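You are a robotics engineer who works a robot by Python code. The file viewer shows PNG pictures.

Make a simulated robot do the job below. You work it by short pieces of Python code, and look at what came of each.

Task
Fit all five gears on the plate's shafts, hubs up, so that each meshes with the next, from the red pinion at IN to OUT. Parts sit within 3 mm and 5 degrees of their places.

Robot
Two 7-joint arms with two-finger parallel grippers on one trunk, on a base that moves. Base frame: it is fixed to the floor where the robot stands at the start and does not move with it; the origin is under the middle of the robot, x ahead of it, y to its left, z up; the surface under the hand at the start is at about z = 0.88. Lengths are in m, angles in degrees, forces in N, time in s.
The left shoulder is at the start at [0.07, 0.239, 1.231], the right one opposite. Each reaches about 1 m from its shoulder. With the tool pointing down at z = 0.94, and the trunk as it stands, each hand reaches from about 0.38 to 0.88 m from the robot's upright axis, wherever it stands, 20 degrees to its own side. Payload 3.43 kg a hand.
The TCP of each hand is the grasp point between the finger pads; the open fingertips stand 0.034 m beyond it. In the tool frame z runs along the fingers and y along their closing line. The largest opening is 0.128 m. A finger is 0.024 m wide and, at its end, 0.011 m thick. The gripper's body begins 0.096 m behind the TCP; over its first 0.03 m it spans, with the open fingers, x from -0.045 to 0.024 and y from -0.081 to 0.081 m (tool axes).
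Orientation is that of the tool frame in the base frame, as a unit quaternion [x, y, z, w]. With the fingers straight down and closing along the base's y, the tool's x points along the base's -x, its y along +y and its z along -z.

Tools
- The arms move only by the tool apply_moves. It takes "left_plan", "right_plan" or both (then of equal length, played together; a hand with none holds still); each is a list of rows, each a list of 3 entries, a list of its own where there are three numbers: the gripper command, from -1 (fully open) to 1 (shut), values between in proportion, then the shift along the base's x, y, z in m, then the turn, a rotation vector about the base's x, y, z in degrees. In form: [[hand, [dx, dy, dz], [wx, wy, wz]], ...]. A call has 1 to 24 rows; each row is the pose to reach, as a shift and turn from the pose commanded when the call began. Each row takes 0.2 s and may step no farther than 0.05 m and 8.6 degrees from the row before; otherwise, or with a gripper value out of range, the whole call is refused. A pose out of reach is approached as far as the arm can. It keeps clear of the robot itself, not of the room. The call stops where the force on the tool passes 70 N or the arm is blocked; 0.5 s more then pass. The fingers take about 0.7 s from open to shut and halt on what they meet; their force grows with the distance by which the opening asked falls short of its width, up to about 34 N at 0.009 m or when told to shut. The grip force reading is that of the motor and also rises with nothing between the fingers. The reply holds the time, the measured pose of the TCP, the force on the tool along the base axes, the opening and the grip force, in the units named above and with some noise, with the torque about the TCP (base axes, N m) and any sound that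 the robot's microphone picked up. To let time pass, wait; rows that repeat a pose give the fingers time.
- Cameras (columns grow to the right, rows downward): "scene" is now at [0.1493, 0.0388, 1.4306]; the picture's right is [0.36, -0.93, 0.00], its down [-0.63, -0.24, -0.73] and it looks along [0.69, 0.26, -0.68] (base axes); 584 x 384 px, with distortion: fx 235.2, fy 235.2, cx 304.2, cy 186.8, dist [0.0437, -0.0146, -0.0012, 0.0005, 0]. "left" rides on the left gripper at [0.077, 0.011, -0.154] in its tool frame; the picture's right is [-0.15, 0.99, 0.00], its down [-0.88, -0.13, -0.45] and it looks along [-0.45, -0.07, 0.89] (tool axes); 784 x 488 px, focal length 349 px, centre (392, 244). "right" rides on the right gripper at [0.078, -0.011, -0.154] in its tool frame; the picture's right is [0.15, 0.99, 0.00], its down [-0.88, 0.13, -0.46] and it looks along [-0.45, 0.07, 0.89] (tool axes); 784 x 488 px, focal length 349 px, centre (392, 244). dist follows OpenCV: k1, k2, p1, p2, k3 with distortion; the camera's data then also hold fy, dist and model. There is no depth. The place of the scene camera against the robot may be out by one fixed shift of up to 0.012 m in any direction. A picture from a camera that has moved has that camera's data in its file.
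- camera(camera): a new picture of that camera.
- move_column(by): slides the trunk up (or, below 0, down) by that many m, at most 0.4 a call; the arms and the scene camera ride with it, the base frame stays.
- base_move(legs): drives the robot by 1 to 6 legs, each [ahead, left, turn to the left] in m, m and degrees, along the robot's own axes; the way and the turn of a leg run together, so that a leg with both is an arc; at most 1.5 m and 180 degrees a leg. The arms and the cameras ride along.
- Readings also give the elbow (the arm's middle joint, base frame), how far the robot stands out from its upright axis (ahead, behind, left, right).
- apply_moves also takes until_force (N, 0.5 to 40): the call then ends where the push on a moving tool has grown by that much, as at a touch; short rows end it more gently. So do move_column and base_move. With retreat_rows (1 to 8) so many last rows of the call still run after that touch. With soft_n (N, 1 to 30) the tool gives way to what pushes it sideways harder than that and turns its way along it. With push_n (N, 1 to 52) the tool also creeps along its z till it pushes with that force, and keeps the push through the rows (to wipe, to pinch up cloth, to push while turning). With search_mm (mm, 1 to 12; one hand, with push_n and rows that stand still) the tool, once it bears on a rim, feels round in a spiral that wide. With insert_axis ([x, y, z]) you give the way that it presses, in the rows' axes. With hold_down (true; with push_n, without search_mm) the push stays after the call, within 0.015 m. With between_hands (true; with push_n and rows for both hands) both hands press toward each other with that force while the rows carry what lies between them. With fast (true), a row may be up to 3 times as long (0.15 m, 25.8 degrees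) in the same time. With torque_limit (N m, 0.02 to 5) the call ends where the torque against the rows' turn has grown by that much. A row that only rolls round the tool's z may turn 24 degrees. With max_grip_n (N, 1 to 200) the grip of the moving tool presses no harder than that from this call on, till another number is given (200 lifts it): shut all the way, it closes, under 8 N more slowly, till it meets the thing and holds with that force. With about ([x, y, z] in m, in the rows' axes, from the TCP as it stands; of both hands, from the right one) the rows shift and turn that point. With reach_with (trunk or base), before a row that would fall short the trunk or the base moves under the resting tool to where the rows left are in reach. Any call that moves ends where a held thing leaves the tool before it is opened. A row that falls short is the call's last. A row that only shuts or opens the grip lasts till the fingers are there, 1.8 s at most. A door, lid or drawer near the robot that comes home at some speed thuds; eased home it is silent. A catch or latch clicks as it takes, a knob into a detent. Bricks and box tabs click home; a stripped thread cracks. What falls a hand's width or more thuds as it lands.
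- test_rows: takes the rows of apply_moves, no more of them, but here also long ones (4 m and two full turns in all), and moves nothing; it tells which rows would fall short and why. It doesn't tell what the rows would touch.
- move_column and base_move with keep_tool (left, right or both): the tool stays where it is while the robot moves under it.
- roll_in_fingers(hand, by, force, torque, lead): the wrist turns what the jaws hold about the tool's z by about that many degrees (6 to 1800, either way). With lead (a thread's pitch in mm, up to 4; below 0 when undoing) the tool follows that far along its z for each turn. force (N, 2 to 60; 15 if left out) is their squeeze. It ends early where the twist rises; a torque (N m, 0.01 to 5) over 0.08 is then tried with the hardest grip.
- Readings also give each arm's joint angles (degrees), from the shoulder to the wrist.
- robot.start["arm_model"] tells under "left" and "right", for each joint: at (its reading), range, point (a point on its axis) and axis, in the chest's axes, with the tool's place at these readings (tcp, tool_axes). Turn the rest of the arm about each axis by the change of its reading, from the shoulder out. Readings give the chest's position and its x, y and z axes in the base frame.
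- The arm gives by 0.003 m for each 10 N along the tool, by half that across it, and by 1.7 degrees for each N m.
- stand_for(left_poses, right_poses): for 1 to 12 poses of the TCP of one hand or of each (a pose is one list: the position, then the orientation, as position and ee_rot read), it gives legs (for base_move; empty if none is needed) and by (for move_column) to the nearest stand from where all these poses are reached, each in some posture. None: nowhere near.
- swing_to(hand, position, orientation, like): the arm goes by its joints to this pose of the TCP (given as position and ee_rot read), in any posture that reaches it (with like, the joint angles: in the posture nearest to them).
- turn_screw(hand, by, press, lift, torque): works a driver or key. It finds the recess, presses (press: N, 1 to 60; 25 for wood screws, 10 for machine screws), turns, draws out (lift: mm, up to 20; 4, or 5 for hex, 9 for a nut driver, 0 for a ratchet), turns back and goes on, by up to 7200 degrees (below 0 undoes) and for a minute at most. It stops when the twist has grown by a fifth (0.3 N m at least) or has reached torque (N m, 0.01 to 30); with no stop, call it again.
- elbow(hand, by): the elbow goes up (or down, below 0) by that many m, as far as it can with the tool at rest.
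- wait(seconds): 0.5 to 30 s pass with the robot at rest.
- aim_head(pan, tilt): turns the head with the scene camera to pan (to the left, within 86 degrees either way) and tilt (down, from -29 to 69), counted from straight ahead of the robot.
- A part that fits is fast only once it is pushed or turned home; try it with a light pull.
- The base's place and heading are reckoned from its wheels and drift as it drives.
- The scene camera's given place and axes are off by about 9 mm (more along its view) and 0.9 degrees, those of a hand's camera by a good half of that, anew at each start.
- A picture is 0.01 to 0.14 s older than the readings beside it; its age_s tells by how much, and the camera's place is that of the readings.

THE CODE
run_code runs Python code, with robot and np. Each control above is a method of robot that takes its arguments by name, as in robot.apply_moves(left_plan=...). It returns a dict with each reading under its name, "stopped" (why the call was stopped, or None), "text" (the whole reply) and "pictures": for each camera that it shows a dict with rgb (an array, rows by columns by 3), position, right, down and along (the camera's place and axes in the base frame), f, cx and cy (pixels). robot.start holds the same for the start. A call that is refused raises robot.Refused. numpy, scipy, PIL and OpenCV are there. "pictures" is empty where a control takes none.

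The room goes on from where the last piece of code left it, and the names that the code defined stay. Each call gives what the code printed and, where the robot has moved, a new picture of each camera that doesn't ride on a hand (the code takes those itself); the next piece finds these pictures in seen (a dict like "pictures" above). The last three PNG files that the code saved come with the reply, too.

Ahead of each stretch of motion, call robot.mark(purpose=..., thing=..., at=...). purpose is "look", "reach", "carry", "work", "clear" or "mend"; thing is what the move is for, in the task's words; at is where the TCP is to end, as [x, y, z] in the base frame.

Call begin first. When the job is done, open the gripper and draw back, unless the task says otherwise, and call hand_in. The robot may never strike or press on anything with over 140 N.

Request:
begin()

```text
The code runs in /workdir/runs/start0.
clock: 0.0
left_position: [0.3509, 0.3886, 1.2604]
left_ee_rot: [0.0, 1.0, -0.001, 0.001]
left_wrist_force: [0.4, 0.5, -0.5]
left_torque: [-0.02, -0.01, -0.02]
left_width: 0.1283
left_finger_force: 0.0
left_joint angles: [2.0, 119.7, 28.1, 126.4, -48.8, 93.4, -135.2]
left_elbow: [0.0891, 0.6028, 1.4565]
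right_position: [0.5219, 0.0307, 1.2656]
right_ee_rot: [0.0, 1.0, 0.0, 0.0]
right_wrist_force: [-0.6, 0.3, -0.9]
right_torque: [0.01, 0.0, 0.0]
right_width: 0.1279
right_finger_force: 0.0
right_joint angles: [107.8, 9.5, -70.6, 90.6, -71.0, 111.1, -92.3]
right_elbow: [0.4709, -0.2783, 1.3744]
trunk travel left (down, up): [-0.711, 0.229]
robot x, y, heading: [-0.0005, 0.0005, 0.2]
stands out: [0.58, 0.299, 0.694, 0.35]
chest position: [0.0033, 0.0035, 1.2297]
chest axes: [[1.0, 0.0, -0.0031], [0.0, 1.0, -0.0017], [0.0031, 0.0017, 1.0]]
head pan, tilt: [21.0, 42.5]
at 0 s; pictures: scene
```

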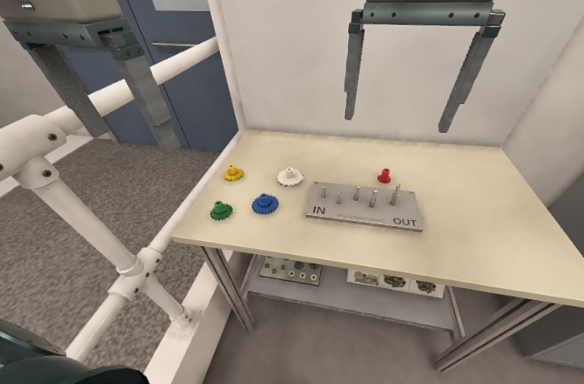

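```python
from PIL import Image
import cv2
print(robot.start.keys())
print(robot.start['arm_model'])
P={}
for c in ['scene','left','right']:
    r=robot.camera(camera=c); p=r['pictures'][c]; P[c]=p
    print(c,{k:v for k,v in p.items() if k!='rgb'},p['rgb'].shape)
    if c!='scene': Image.fromarray(p['rgb']).save(c+'.png')
im=Image.fromarray(P['scene']['rgb']).crop((190,140,450,250)).resize((1560,660),Image.LANCZOS); im.save('sc.png')
```

```text
dict_keys(['stopped', 'text', 'clock', 'left_position', 'left_ee_rot', 'left_wrist_force', 'left_torque', 'left_width', 'left_finger_force', 'left_joint angles', 'left_elbow', 'right_position', 'right_ee_rot', 'right_wrist_force', 'right_torque', 'right_width', 'right_finger_force', 'right_joint angles', 'right_elbow', 'trunk travel left (down, up)', 'robot x, y, heading', 'stands out', 'chest position', 'chest axes', 'head pan, tilt', 'pictures', 'arm_model'])
{'left': {'at': [1.99, 119.65, 28.08, 126.36, -48.83, 93.41, -135.25], 'range': [[-66.0, 170.0], [-23.0, 147.0], [-147.0, 147.0], [2.0, 144.0], [-164.0, 164.0], [-115.0, 115.0], [-172.0, 172.0]], 'point': [[0.0661, 0.1612, 0.0008], [0.0661, 0.2374, 0.001], [0.0637, 0.349, 0.0647], [0.0864, 0.6017, 0.2278], [0.179, 0.5443, 0.256], [0.3412, 0.3834, 0.2702], [0.3415, 0.3835, 0.2152]], 'axis': [[0.0, -1.0, -0.0017], [0.9993, -0.0001, 0.0378], [0.0187, -0.8682, -0.4958], [0.4994, 0.4377, -0.7477], [-0.7086, 0.7029, -0.0618], [0.704, 0.7102, 0.0055], [-0.0054, -0.0023, 1.0]], 'slides': [False, False, False, False, False, False, False], 'tcp': [0.3425, 0.384, 0.0342], 'tool_axes': [[-1.0, -0.0001, -0.0054], [-0.0001, 1.0, 0.0023], [0.0054, 0.0023, -1.0]]}, 'right': {'at': [107.78, 9.51, -70.58, 90.65, -71.02, 111.08, -92.29], 'range': [[-66.0, 170.0], [-23.0, 147.0], [-147.0, 147.0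], [2.0, 144.0], [-164.0, 164.0], [-115.0, 115.0], [-172.0, 172.0]], 'point': [[0.0661, -0.1654, 0.0003], [0.0661, -0.2415, 0.0002], [0.1867, -0.2628, 0.0392], [0.4695, -0.2822, 0.1423], [0.504, -0.1869, 0.1914], [0.512, 0.0263, 0.2743], [0.5123, 0.0264, 0.2193]], 'axis': [[0.0, -1.0, -0.0017], [0.3083, 0.0016, -0.9513], [0.9382, -0.1658, 0.3038], [-0.3431, -0.3294, 0.8797], [0.0351, 0.9313, 0.3624], [-0.9992, 0.0396, -0.005], [0.0051, 0.0027, -1.0]], 'slides': [False, False, False, False, False, False, False], 'tcp': [0.5132, 0.0269, 0.0383], 'tool_axes': [[-1.0, -0.0004, -0.0051], [-0.0004, 1.0, 0.0027], [0.0051, 0.0027, -1.0]]}}
scene {'position': array([0.1493, 0.0388, 1.4306]), 'right': array([ 3.588e-01, -9.334e-01,  4.000e-04]), 'down': array([-0.6329, -0.2436, -0.7349]), 'along': array([ 0.6861,  0.2634, -0.6781]), 'f': 235.2, 'cx': 304.2, 'cy': 186.8, 'fy': 235.2, 'dist': array([ 0.0437, -0.0146, -0.0012,  0.0005,  0.    ]), 'model': 'radial', 'age_s': 0.053} (384, 584, 3)
left {'position': array([0.2718, 0.4008, 1.4155]), 'right': array([ 0.1448,  0.9894, -0.0024]), 'down': array([ 0.8805, -0.1278,  0.4564]), 'along': array([ 0.4514, -0.0682, -0.8897]), 'f': 349.0, 'cx': 392.0, 'cy': 244.0, 'age_s': 0.023} (488, 784, 3)
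right {'position': array([0.4443, 0.019 , 1.4192]), 'right': array([-1.476e-01,  9.891e-01,  9.000e-04]), 'down': array([0.881 , 0.131 , 0.4545]), 'along': array([ 0.4495,  0.0677, -0.8908]), 'f': 349.0, 'cx': 392.0, 'cy': 244.0, 'age_s': 0.028} (488, 784, 3)
at 0 s; pictures: left.png, right.png, sc.png
```

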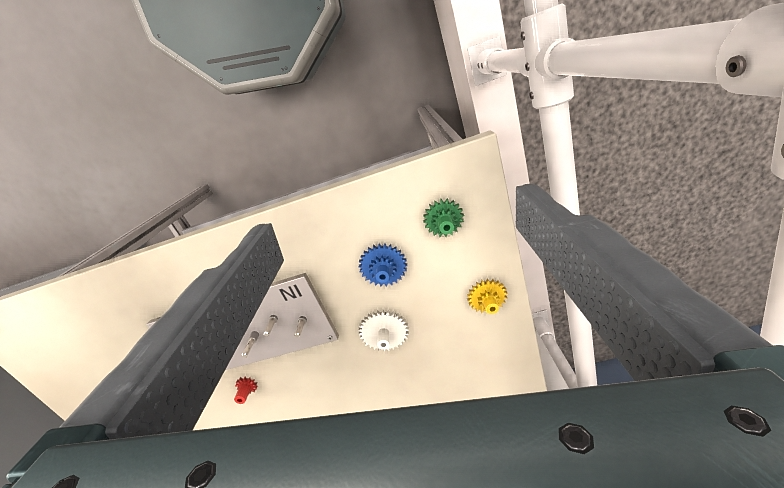

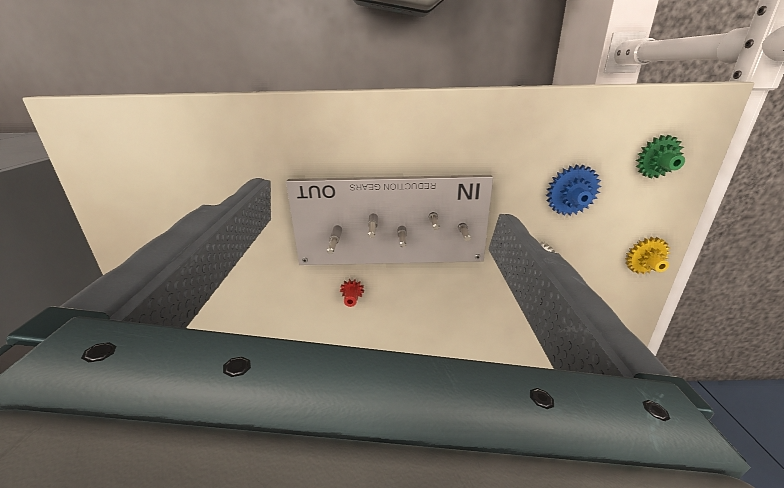

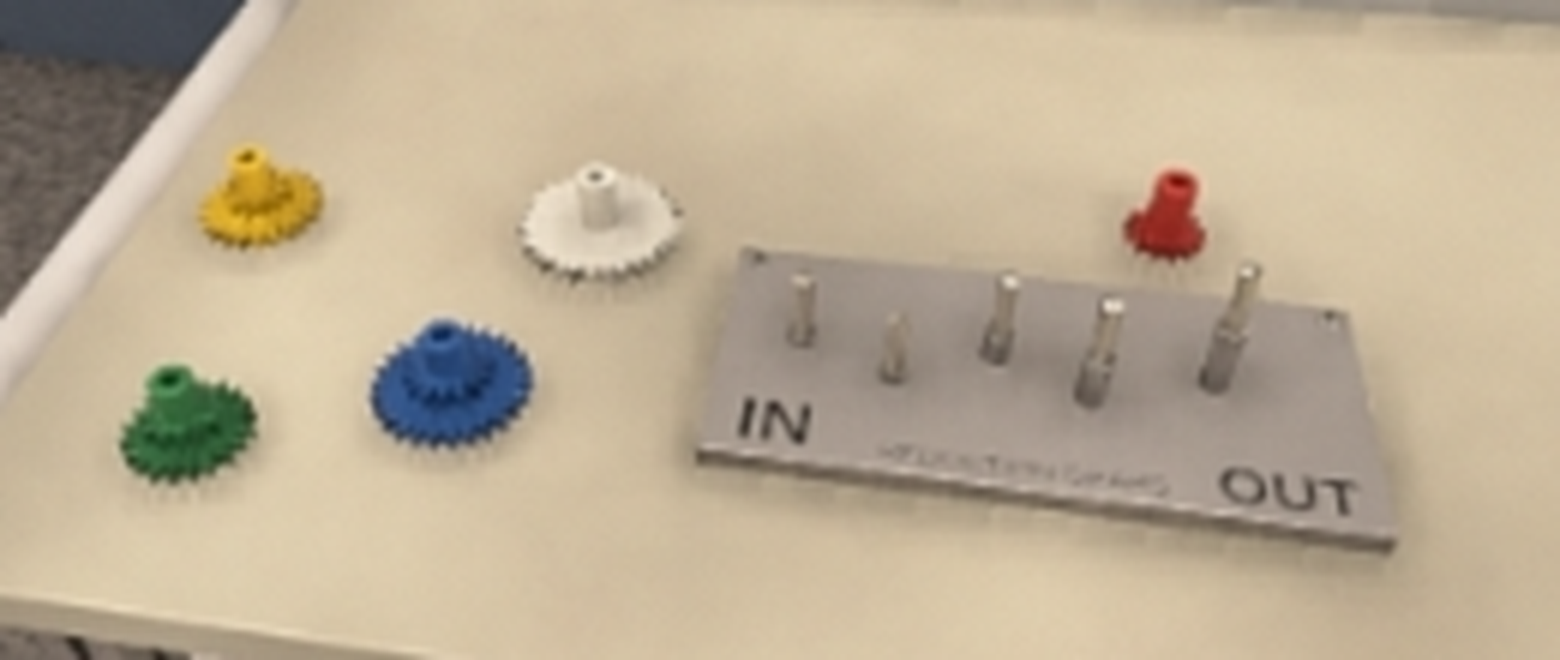

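```python
def grab(c,n=6):
    ps=[robot.camera(camera=c)['pictures'][c] for i in range(n)]
    p=dict(ps[-1]); p['rgb']=np.mean([q['rgb'].astype(float) for q in ps],0).round().astype(np.uint8)
    for k in ['position','right','down','along']: p[k]=np.mean([q[k] for q in ps],0)
    return p
def crop(p,box,s,name,grid=True):
    im=Image.fromarray(p['rgb']).crop(box).resize(((box[2]-box[0])*s,(box[3]-box[1])*s),Image.BICUBIC)
    if name: im.save(name)
    return im
for c in P: P[c]=grab(c)
crop(P['right'],(280,170,510,320),7,'a.png')
crop(P['right'],(530,120,700,290),7,'b.png')
crop(P['left'],(345,185,520,365),7,'c.png')
```

```text
at 0 s; pictures: a.png, b.png, c.png
```

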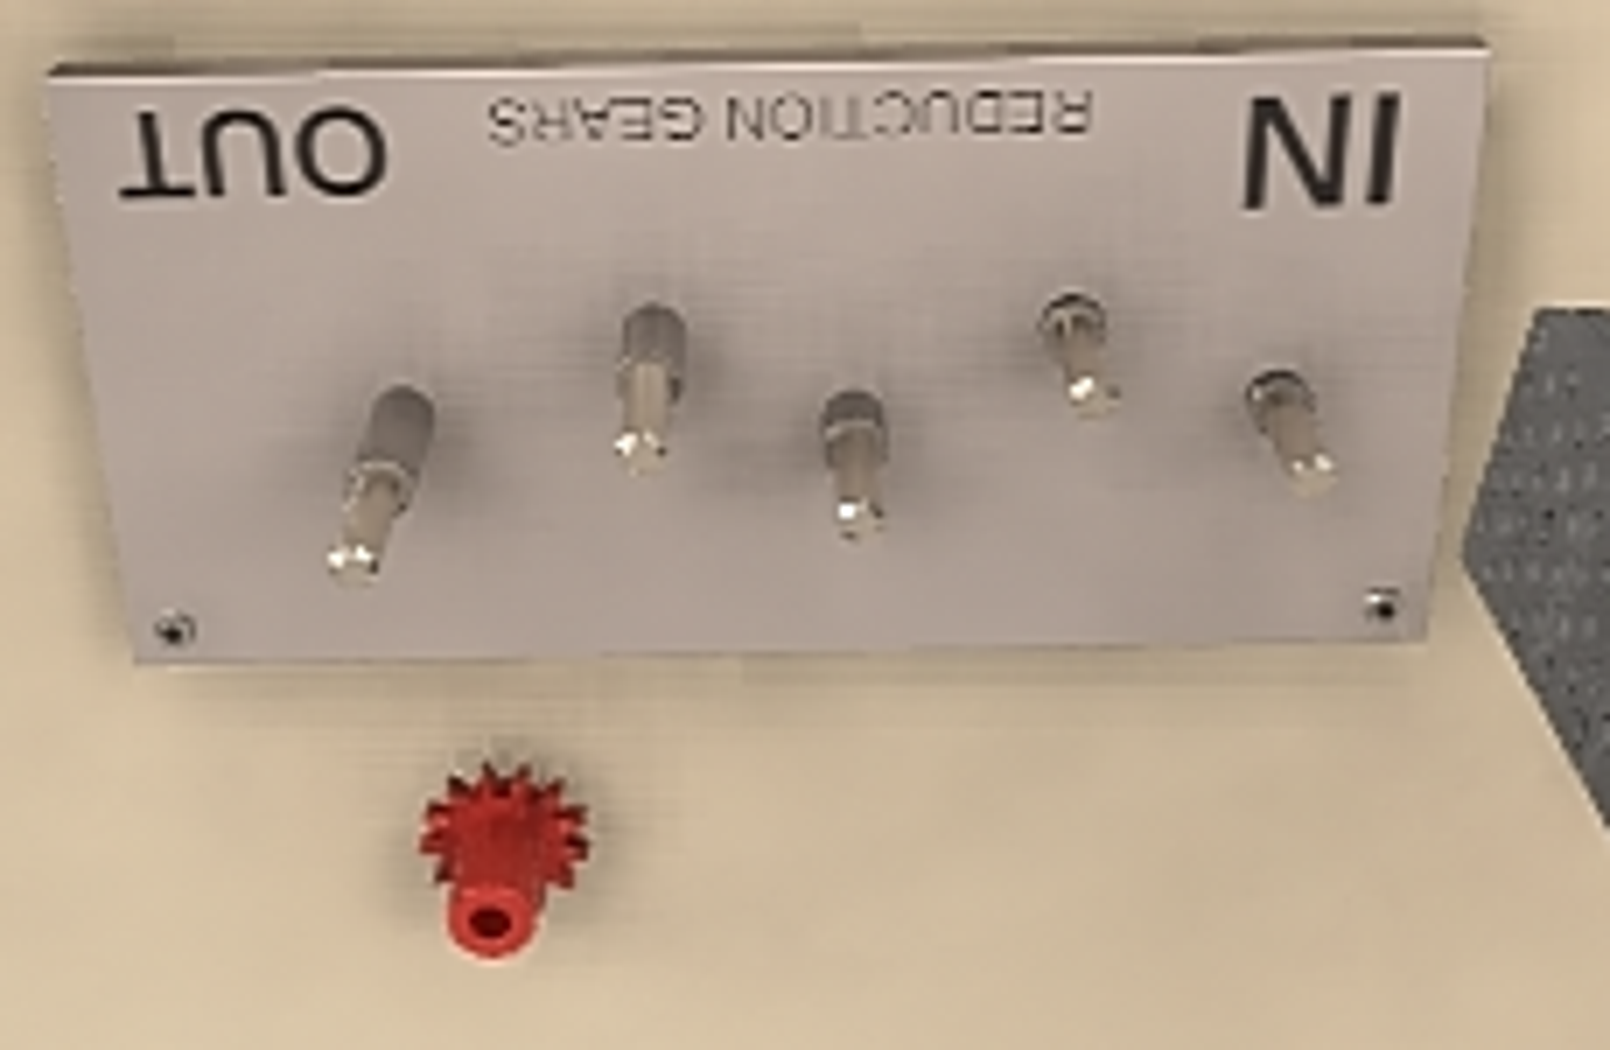

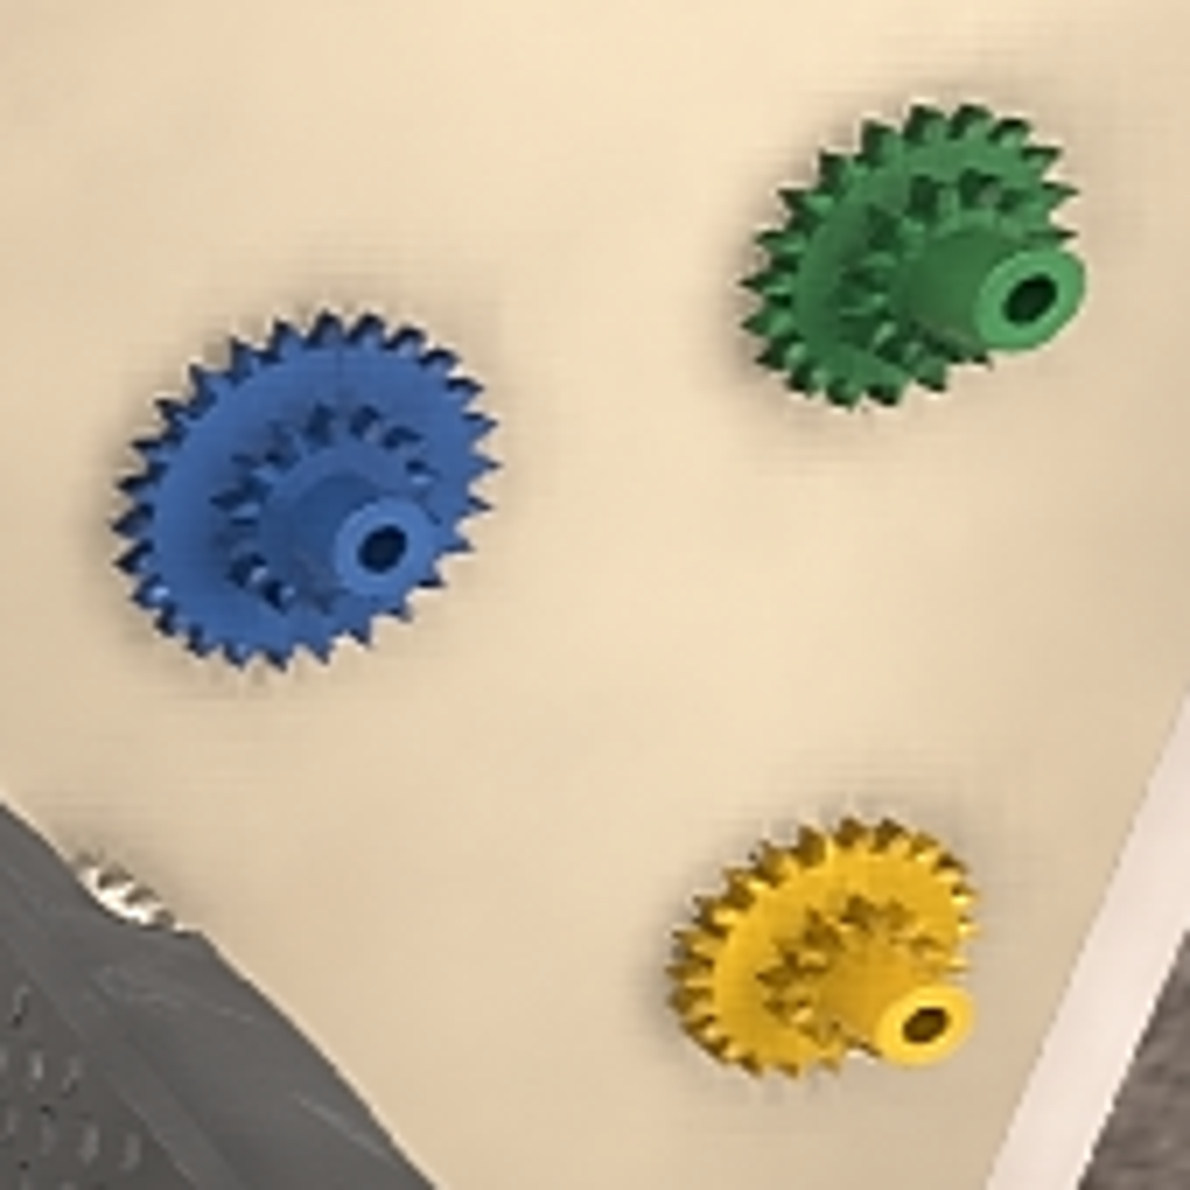

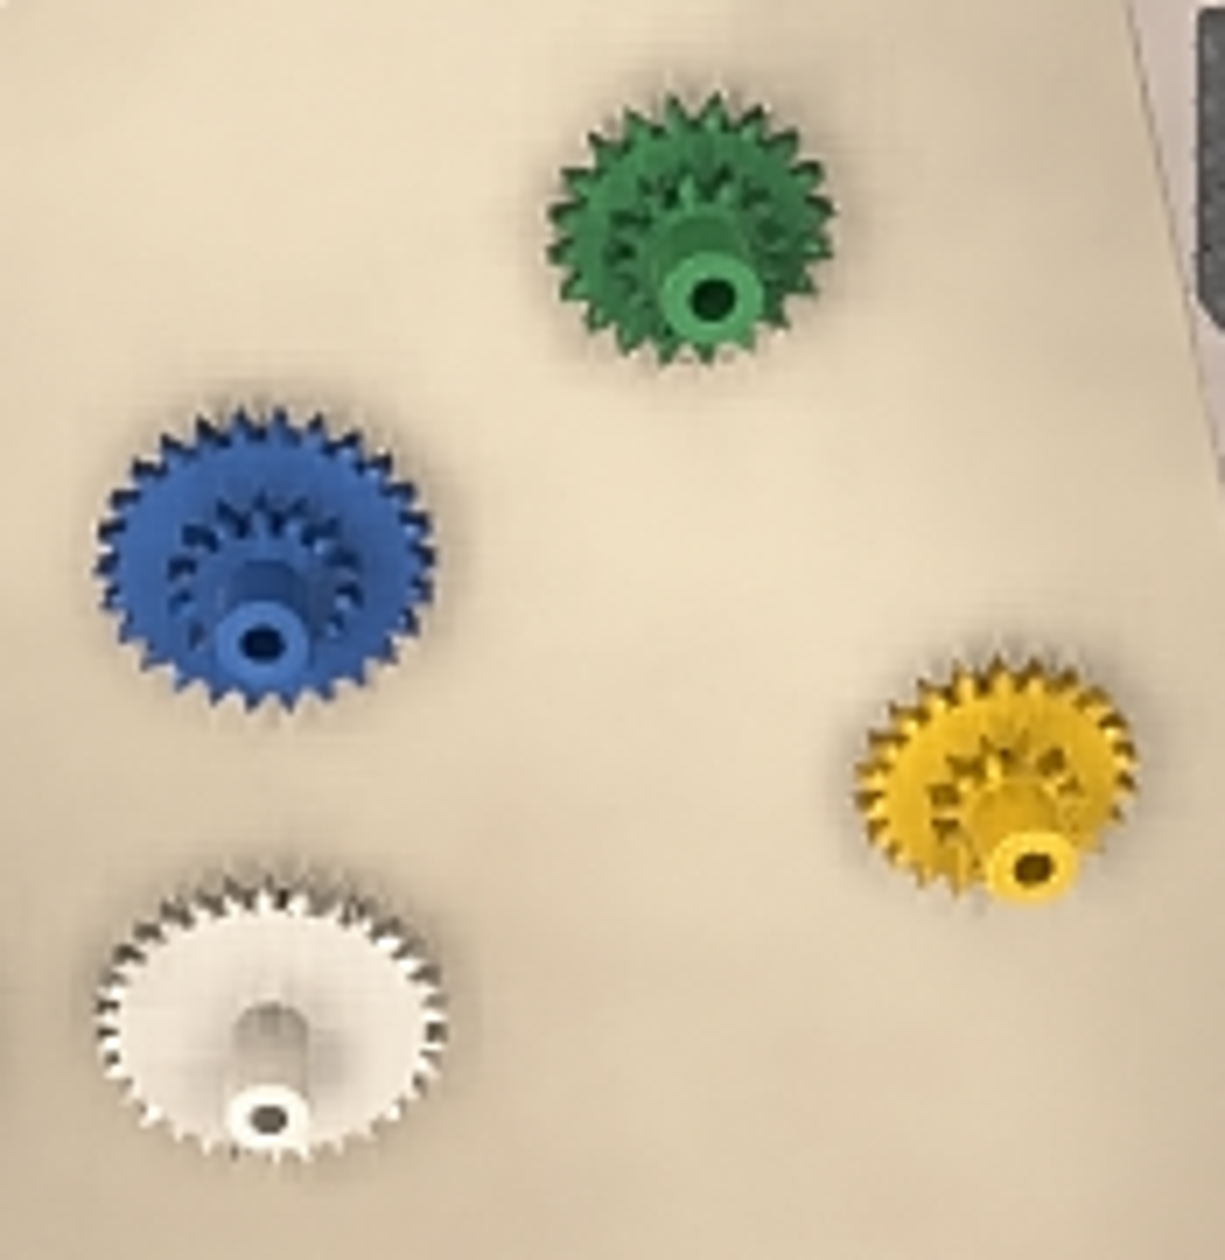

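```python
from scipy.spatial.transform import Rotation as Rot
from scipy.optimize import least_squares
def ray(p,uv):
    u,v=uv
    if 'dist' in p:
        K=np.array([[p['f'],0,p['cx']],[0,p['fy'],p['cy']],[0,0,1]])
        x,y=cv2.undistortPoints(np.array([[[u,v]]],float),K,np.array(p['dist']))[0,0]
    else: x,y=(u-p['cx'])/p['f'],(v-p['cy'])/p['f']
    d=p['right']*x+p['down']*y+p['along']; return np.array(p['position']),d/np.linalg.norm(d)
def proj(p,X):
    X=np.asarray(X,float)-p['position']
    M=np.linalg.inv(np.array([p['right'],p['down'],p['along']]).T)
    c=X@M.T; x=c[...,0]/c[...,2]; y=c[...,1]/c[...,2]
    if 'dist' in p:
        k1,k2,p1,p2,k3=p['dist']; r2=x*x+y*y; k=1+k1*r2+k2*r2**2+k3*r2**3
        x,y=x*k+2*p1*x*y+p2*(r2+2*x*x), y*k+p1*(r2+2*y*y)+2*p2*x*y
    return np.stack([p['cx']+p['f']*x,p['cy']+p['f']*y],-1)
def atz(p,uv,z):
    o,d=ray(p,uv); return o+d*(z-o[2])/d[2]
def tri(obs):
    A=np.zeros((3,3));b=np.zeros(3)
    for p,uv in obs:
        o,d=ray(p,uv);M=np.eye(3)-np.outer(d,d);A+=M;b+=M@o
    X=np.linalg.solve(A,b); return X,[np.round(proj(p,X)-uv,1) for p,uv in obs]
np.set_printoptions(precision=4,suppress=True,linewidth=150)
A_=lambda x,y:(280+x/7,170+y/7);B_=lambda x,y:(530+x/7,120+y/7);C_=lambda x,y:(345+x/7,185+y/7);S_=lambda x,y:(190+x/6,140+y/6)
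O={'red':dict(right=A_(490,921),scene=S_(1179,180)),
'blue':dict(right=B_(383,548),left=C_(262,644),scene=S_(441,331)),
'green':dict(right=B_(1029,297),left=C_(712,299),scene=S_(169,378)),
'yellow':dict(right=B_(925,1025),left=C_(1033,869),scene=S_(247,156)),
'white':dict(left=C_(268,1118),scene=S_(596,176)),
'S1':dict(right=A_(1311,473),scene=S_(803,280)),'S2':dict(right=A_(1094,395),scene=S_(897,316)),'S3':dict(right=A_(858,517),scene=S_(1008,280)),'S4':dict(right=A_(641,450),scene=S_(1111,305)),'S5':dict(right=A_(353,562),scene=S_(1250,270))}
for k,o in O.items(): print(k,*tri([(P[c],uv) for c,uv in o.items()]))
crop(P['left'],(220,265,350,415),8,'a.png')
crop(P['scene'],(300,160,430,240),12,'b.png')
crop(P['scene'],(200,155,310,230),12,'c.png')
```

```text
red [0.785  0.0043 0.9656] [array([1.1, 0.2]), array([0.6, 0.1])]
blue [0.58   0.3364 0.9219] [array([2.2, 2.6]), array([-1.1, -0.5]), array([0.3, 1.1])]
green [0.5086 0.4505 0.9155] [array([2.1, 1.9]), array([-0.8, -0.3]), array([0.3, 0.8])]
yellow [0.6786 0.5195 0.9134] [array([2.1, 2.5]), array([-1. , -1.3]), array([0.3, 0.6])]
white [0.7285 0.3164 0.9222] [array([ 0., -0.]), array([ 0., -0.])]
S1 [0.6531 0.1666 0.953 ] [array([1.9, 0.6]), array([0.9, 0.5])]
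S2 [0.6396 0.1158 0.9583] [array([1.7, 0.5]), array([0.8, 0.4])]
S3 [0.6671 0.0704 0.9734] [array([1.7, 0.4]), array([0.8, 0.3])]
S4 [0.6517 0.0236 0.9874] [array([1.2, 0.2]), array([0.6, 0.2])]
S5 [ 0.6733 -0.0287  1.0078] [array([0.8, 0.1]), array([0.4, 0.1])]
at 0 s; pictures: a.png, b.png, c.png
```

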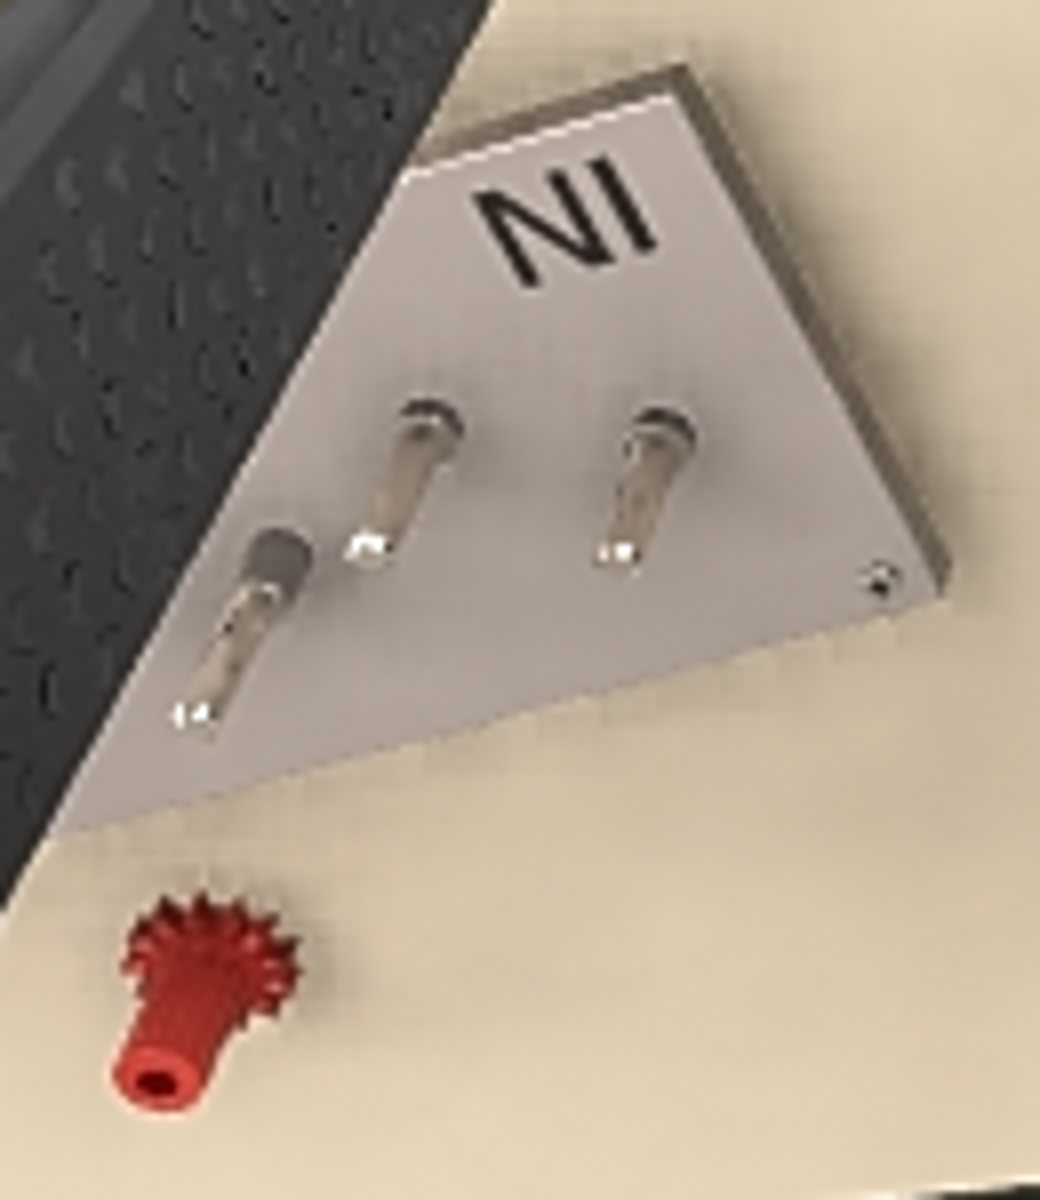

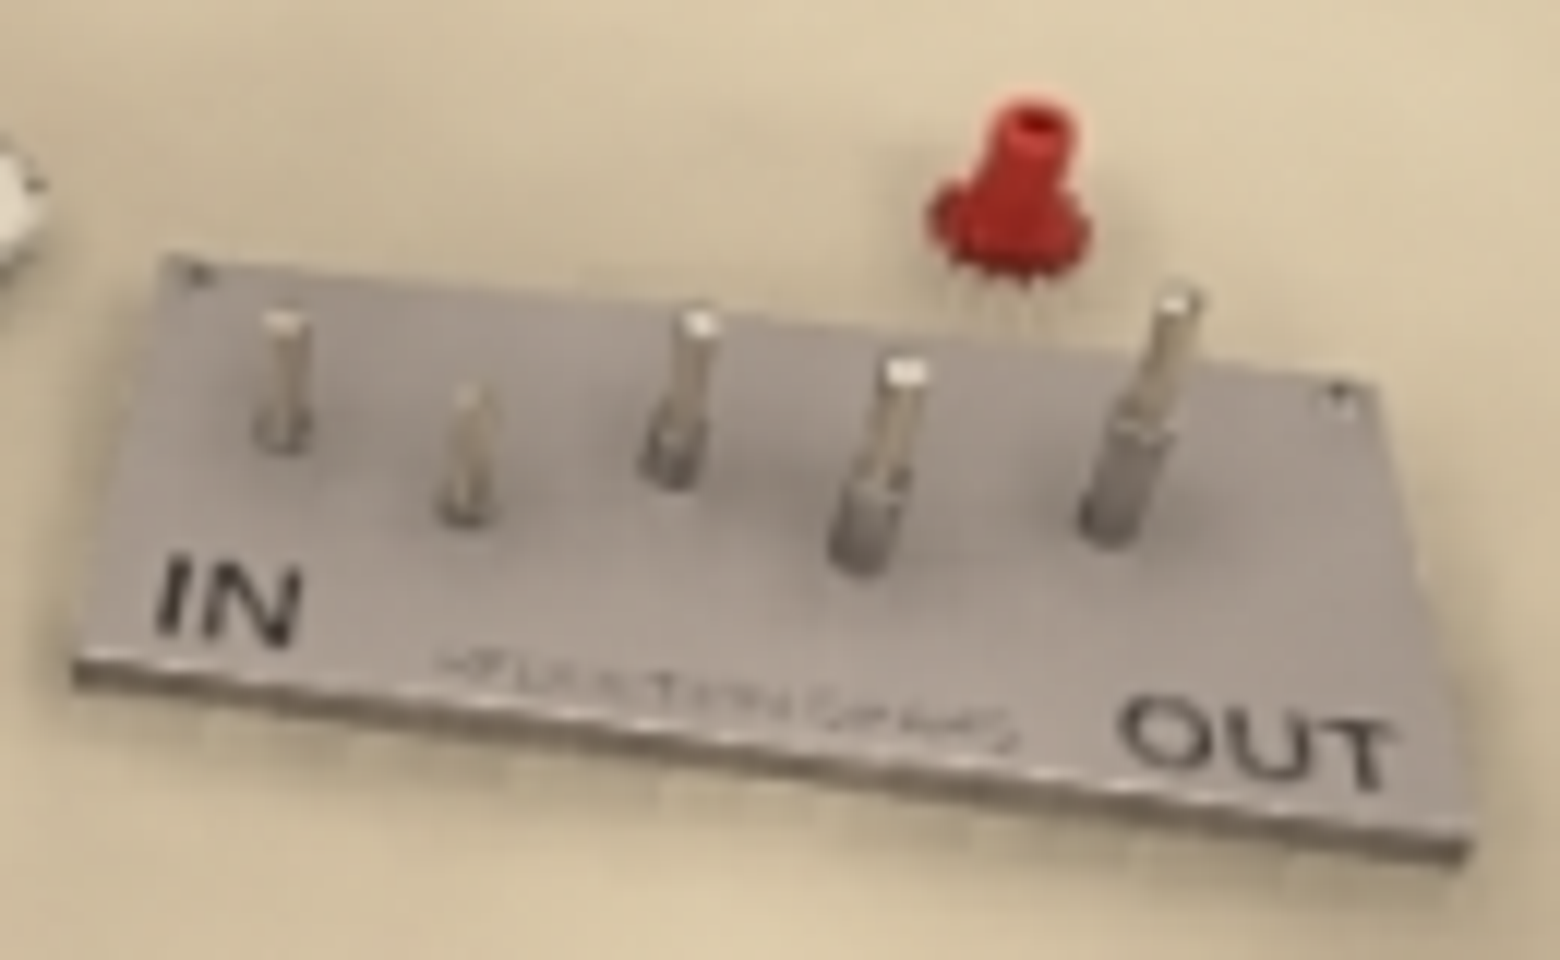

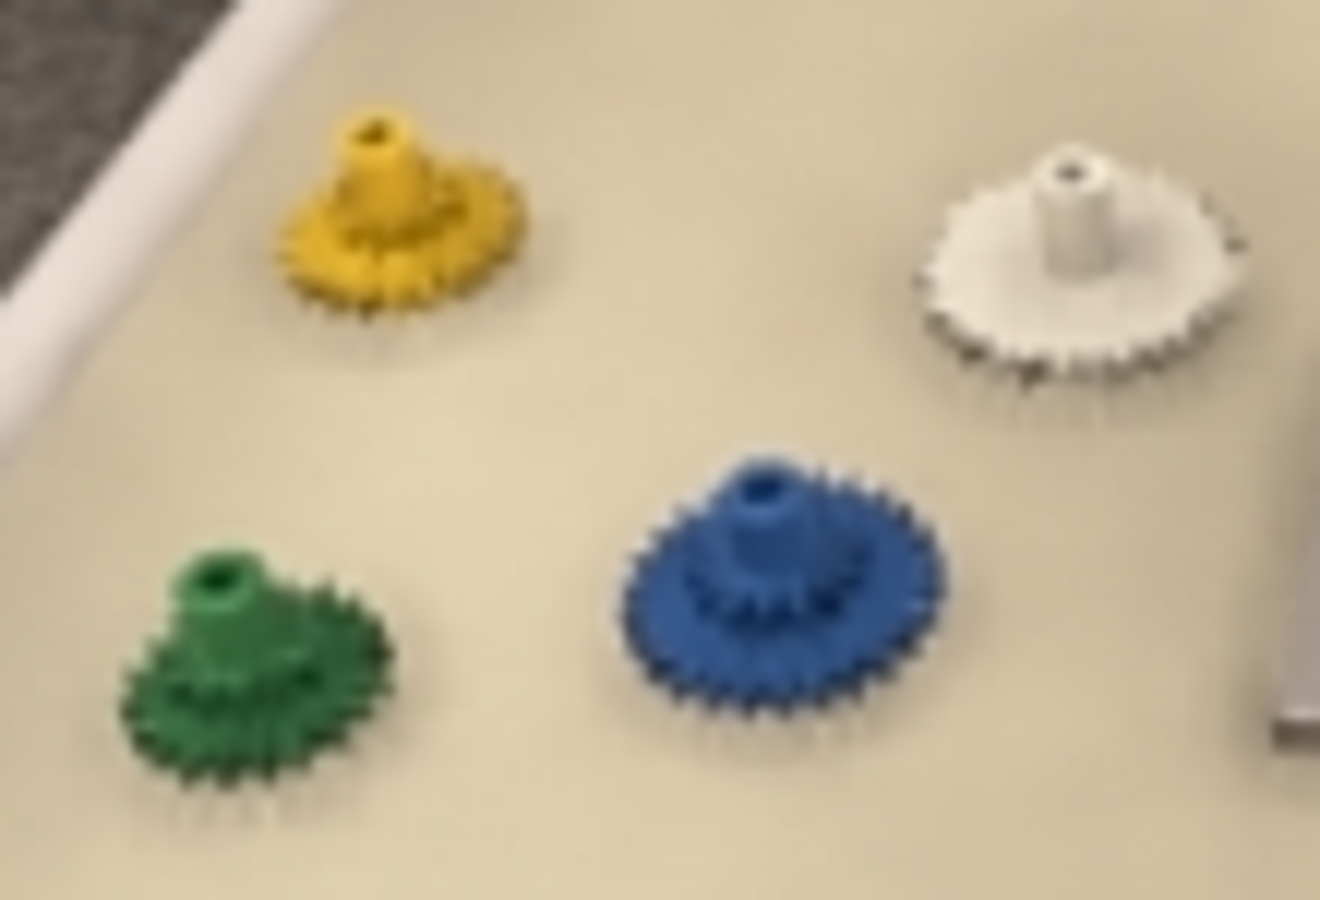

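```python
L_=lambda x,y:(220+x/8,265+y/8);S2_=lambda x,y:(300+x/12,160+y/12);S3_=lambda x,y:(200+x/12,155+y/12)
PIC={'s0':('scene',P['scene']),'l0':('left',P['left']),'r0':('right',P['right'])}
OBS=[]
O['red']['left']=L_(156,1080);O['S1']['left']=L_(617,556);O['S2']['left']=L_(369,549);O['S3']['left']=L_(197,718)
O['red']['scene']=S2_(1036,124)
O['scI']=dict(left=L_(881,580),right=A_(1383,607),scene=S2_(198,272));O['scO']=dict(right=A_(175,630),scene=S2_(1337,390))
O['cNI']=dict(left=L_(672,95),right=A_(1490,50),scene=S2_(75,654));O['cFI']=dict(left=L_(940,598),right=A_(1425,640),scene=S2_(165,255))
O['cNO']=dict(right=A_(48,78),scene=S2_(1474,834));O['cFO']=dict(right=A_(135,661),scene=S2_(1376,385))
for k,o in O.items():
    for c,uv in o.items(): OBS.append((k,c[0]+'0',uv,0.4))
def corr(p,e):
    M=np.array([p['right'],p['down'],p['along']]).T
    U,_,Vt=np.linalg.svd(M);M=U@Vt
    q=dict(p);q['position']=p['position']+M@e[:3];M2=M@Rot.from_rotvec(e[3:6]).as_matrix()
    q['right'],q['down'],q['along']=M2.T;return q
ZG={'red':'hub','blue':'hub','green':'hub','yellow':'hub','white':'hub','scI':'sc','scO':'sc','cNI':'pl','cFI':'pl','cNO':'pl','cFO':'pl','S1':'s12','S2':'s12'}
def BA(extra=None,verbose=True):
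    names=sorted({o[0] for o in OBS}); zs=sorted({ZG.get(n,n) for n in names}); cams=['scene','left','right']
    def un(x):
        E={c:x[6*i:6*i+6] for i,c in enumerate(cams)}
        Z=dict(zip(zs,x[18:18+len(zs)])); xy=x[18+len(zs):].reshape(-1,2)
        return E,{n:np.r_[xy[i],Z[ZG.get(n,n)]] for i,n in enumerate(names)}
    def res(x):
        E,X=un(x); C={k:corr(p,E[c]) for k,(c,p) in PIC.items()}
        r=[(proj(C[k],X[n])-uv)/s for n,k,uv,s in OBS]
        r.append(E['scene']/np.r_[[.008]*3,[np.radians(.6)]*3])
        for c in cams[1:]: r.append(E[c]/np.r_[[.003]*3,[np.radians(.35)]*3])
        if extra: r.append(extra(E,X))
        return np.concatenate(r)
    xy0=[atz(PIC[next(o for o in OBS if o[0]==n)[1]][1],next(o for o in OBS if o[0]==n)[2],.92)[:2] for n in names]
    s=least_squares(res,np.r_[np.zeros(18),[.92]*len(zs),np.ravel(xy0)],x_scale=.01)
    E,X=un(s.x); sd=np.sqrt(np.diag(np.linalg.inv(s.jac.T@s.jac))); Es,Xs=un(sd)
    if verbose:
        print('cost',2*s.cost,len(s.fun)-len(s.x))
        for c in cams: print(c,E[c][:3]*1e3,np.degrees(E[c][3:]),'sd',Es[c][:3]*1e3,np.degrees(Es[c][3:]))
        for n in names: print(n,X[n],Xs[n]*1e3)
        for i,o in enumerate(OBS):
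            if np.abs(s.fun[2*i:2*i+2]).max()>2: print('res',o[:2],s.fun[2*i:2*i+2]*o[3])
    return E,X
E,X=BA()
for i in range(1,5): print(i,np.linalg.norm((X[f'S{i}']-X[f'S{i+1}'])[:2]))
```

```text
cost 32.26496022687566 45
scene [2.7682 8.1572 1.9698] [ 0.119  -0.5754  1.1484] sd [3.7574 4.3937 3.0945] [0.3081 0.2959 0.1962]
left [-0.2031 -1.822   4.5977] [0.2579 0.2642 0.4395] sd [2.83   2.5917 2.4728] [0.2301 0.2309 0.224 ]
right [ 0.8538  2.7774 -5.2648] [-0.0265  0.3876 -0.2276] sd [2.8018 2.5557 2.4023] [0.259  0.2296 0.2186]
S1 [0.6618 0.1755 0.9355] [5.0409 2.7497 6.135 ]
S2 [0.6509 0.1233 0.9355] [4.9249 2.8537 6.135 ]
S3 [0.6834 0.0763 0.9458] [5.3522 3.1072 6.1494]
S4 [0.669  0.0267 0.9567] [5.3253 3.4033 6.5786]
S5 [ 0.6964 -0.0299  0.9725] [5.709  3.906  6.4595]
blue [0.5771 0.3413 0.9195] [4.3685 3.1487 6.629 ]
cFI [0.7222 0.229  0.8919] [5.8815 2.9451 6.6893]
cFO [ 0.7776 -0.0912  0.8919] [6.7337 4.8128 6.6893]
cNI [0.573  0.2022 0.8919] [4.2529 2.6812 6.6893]
cNO [ 0.6287 -0.1159  0.8919] [4.9173 4.8285 6.6893]
green [0.5041 0.4532 0.9195] [3.821  3.9896 6.629 ]
red [0.8237 0.0061 0.9195] [7.3765 3.9395 6.629 ]
scI [0.7139 0.2161 0.8935] [5.8268 2.907  6.8576]
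scO [ 0.7668 -0.0813  0.8935] [6.6392 4.7066 6.8576]
white [0.7228 0.3186 0.9195] [6.1213 3.2525 6.629 ]
yellow [0.672  0.5201 0.9195] [5.5978 4.9168 6.629 ]
1 0.053366499390456554
2 0.05715648029892299
3 0.051664281328802915
4 0.062838861751296
at 0 s; pictures: none, as the robot has not moved
```

```python
def ortho(p,c,z,half=0.055,res=0.0002):
    n=int(round(2*half/res)); g=(np.arange(n)+.5)*res-half
    # picture: up=+x, right=-y
    Xg=np.stack([c[0]-g[:,None]+0*g[None,:],c[1]-g[None,:]+0*g[:,None],np.full((n,n),z)],-1)
    uv=proj(p,Xg)-.5
    return cv2.remap(p['rgb'],uv[...,0].astype('f4'),uv[...,1].astype('f4'),cv2.INTER_CUBIC)
def rings(im,rs,res=0.0002,col=(255,0,255)):
    im=im.copy();n=im.shape[0]
    for r in rs:
        for a in np.arange(0,360,6): cv2.circle(im,(int(n/2+r/res*np.cos(np.radians(a))),int(n/2+r/res*np.sin(np.radians(a)))),1,col,-1)
    return im
CL=corr(P['left'],E['left']);CR=corr(P['right'],E['right'])
for z,name in [(0.889,'a.png'),(0.900,'b.png')]:
    t=[[rings(ortho(C,X[g],z),[.02,.03,.04,.05]) for g in ['blue','green','yellow']] for C in (CL,CR)]
    Image.fromarray(np.vstack([np.hstack(r) for r in t])).save(name)
Image.fromarray(np.hstack([rings(ortho(C,X[g],.889),[.02,.03,.04,.05]) for C,g in [(CL,'white'),(CL,'red'),(CR,'red')]])).save('c.png')
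```

```text
at 0 s; pictures: a.png, b.png, c.png
```

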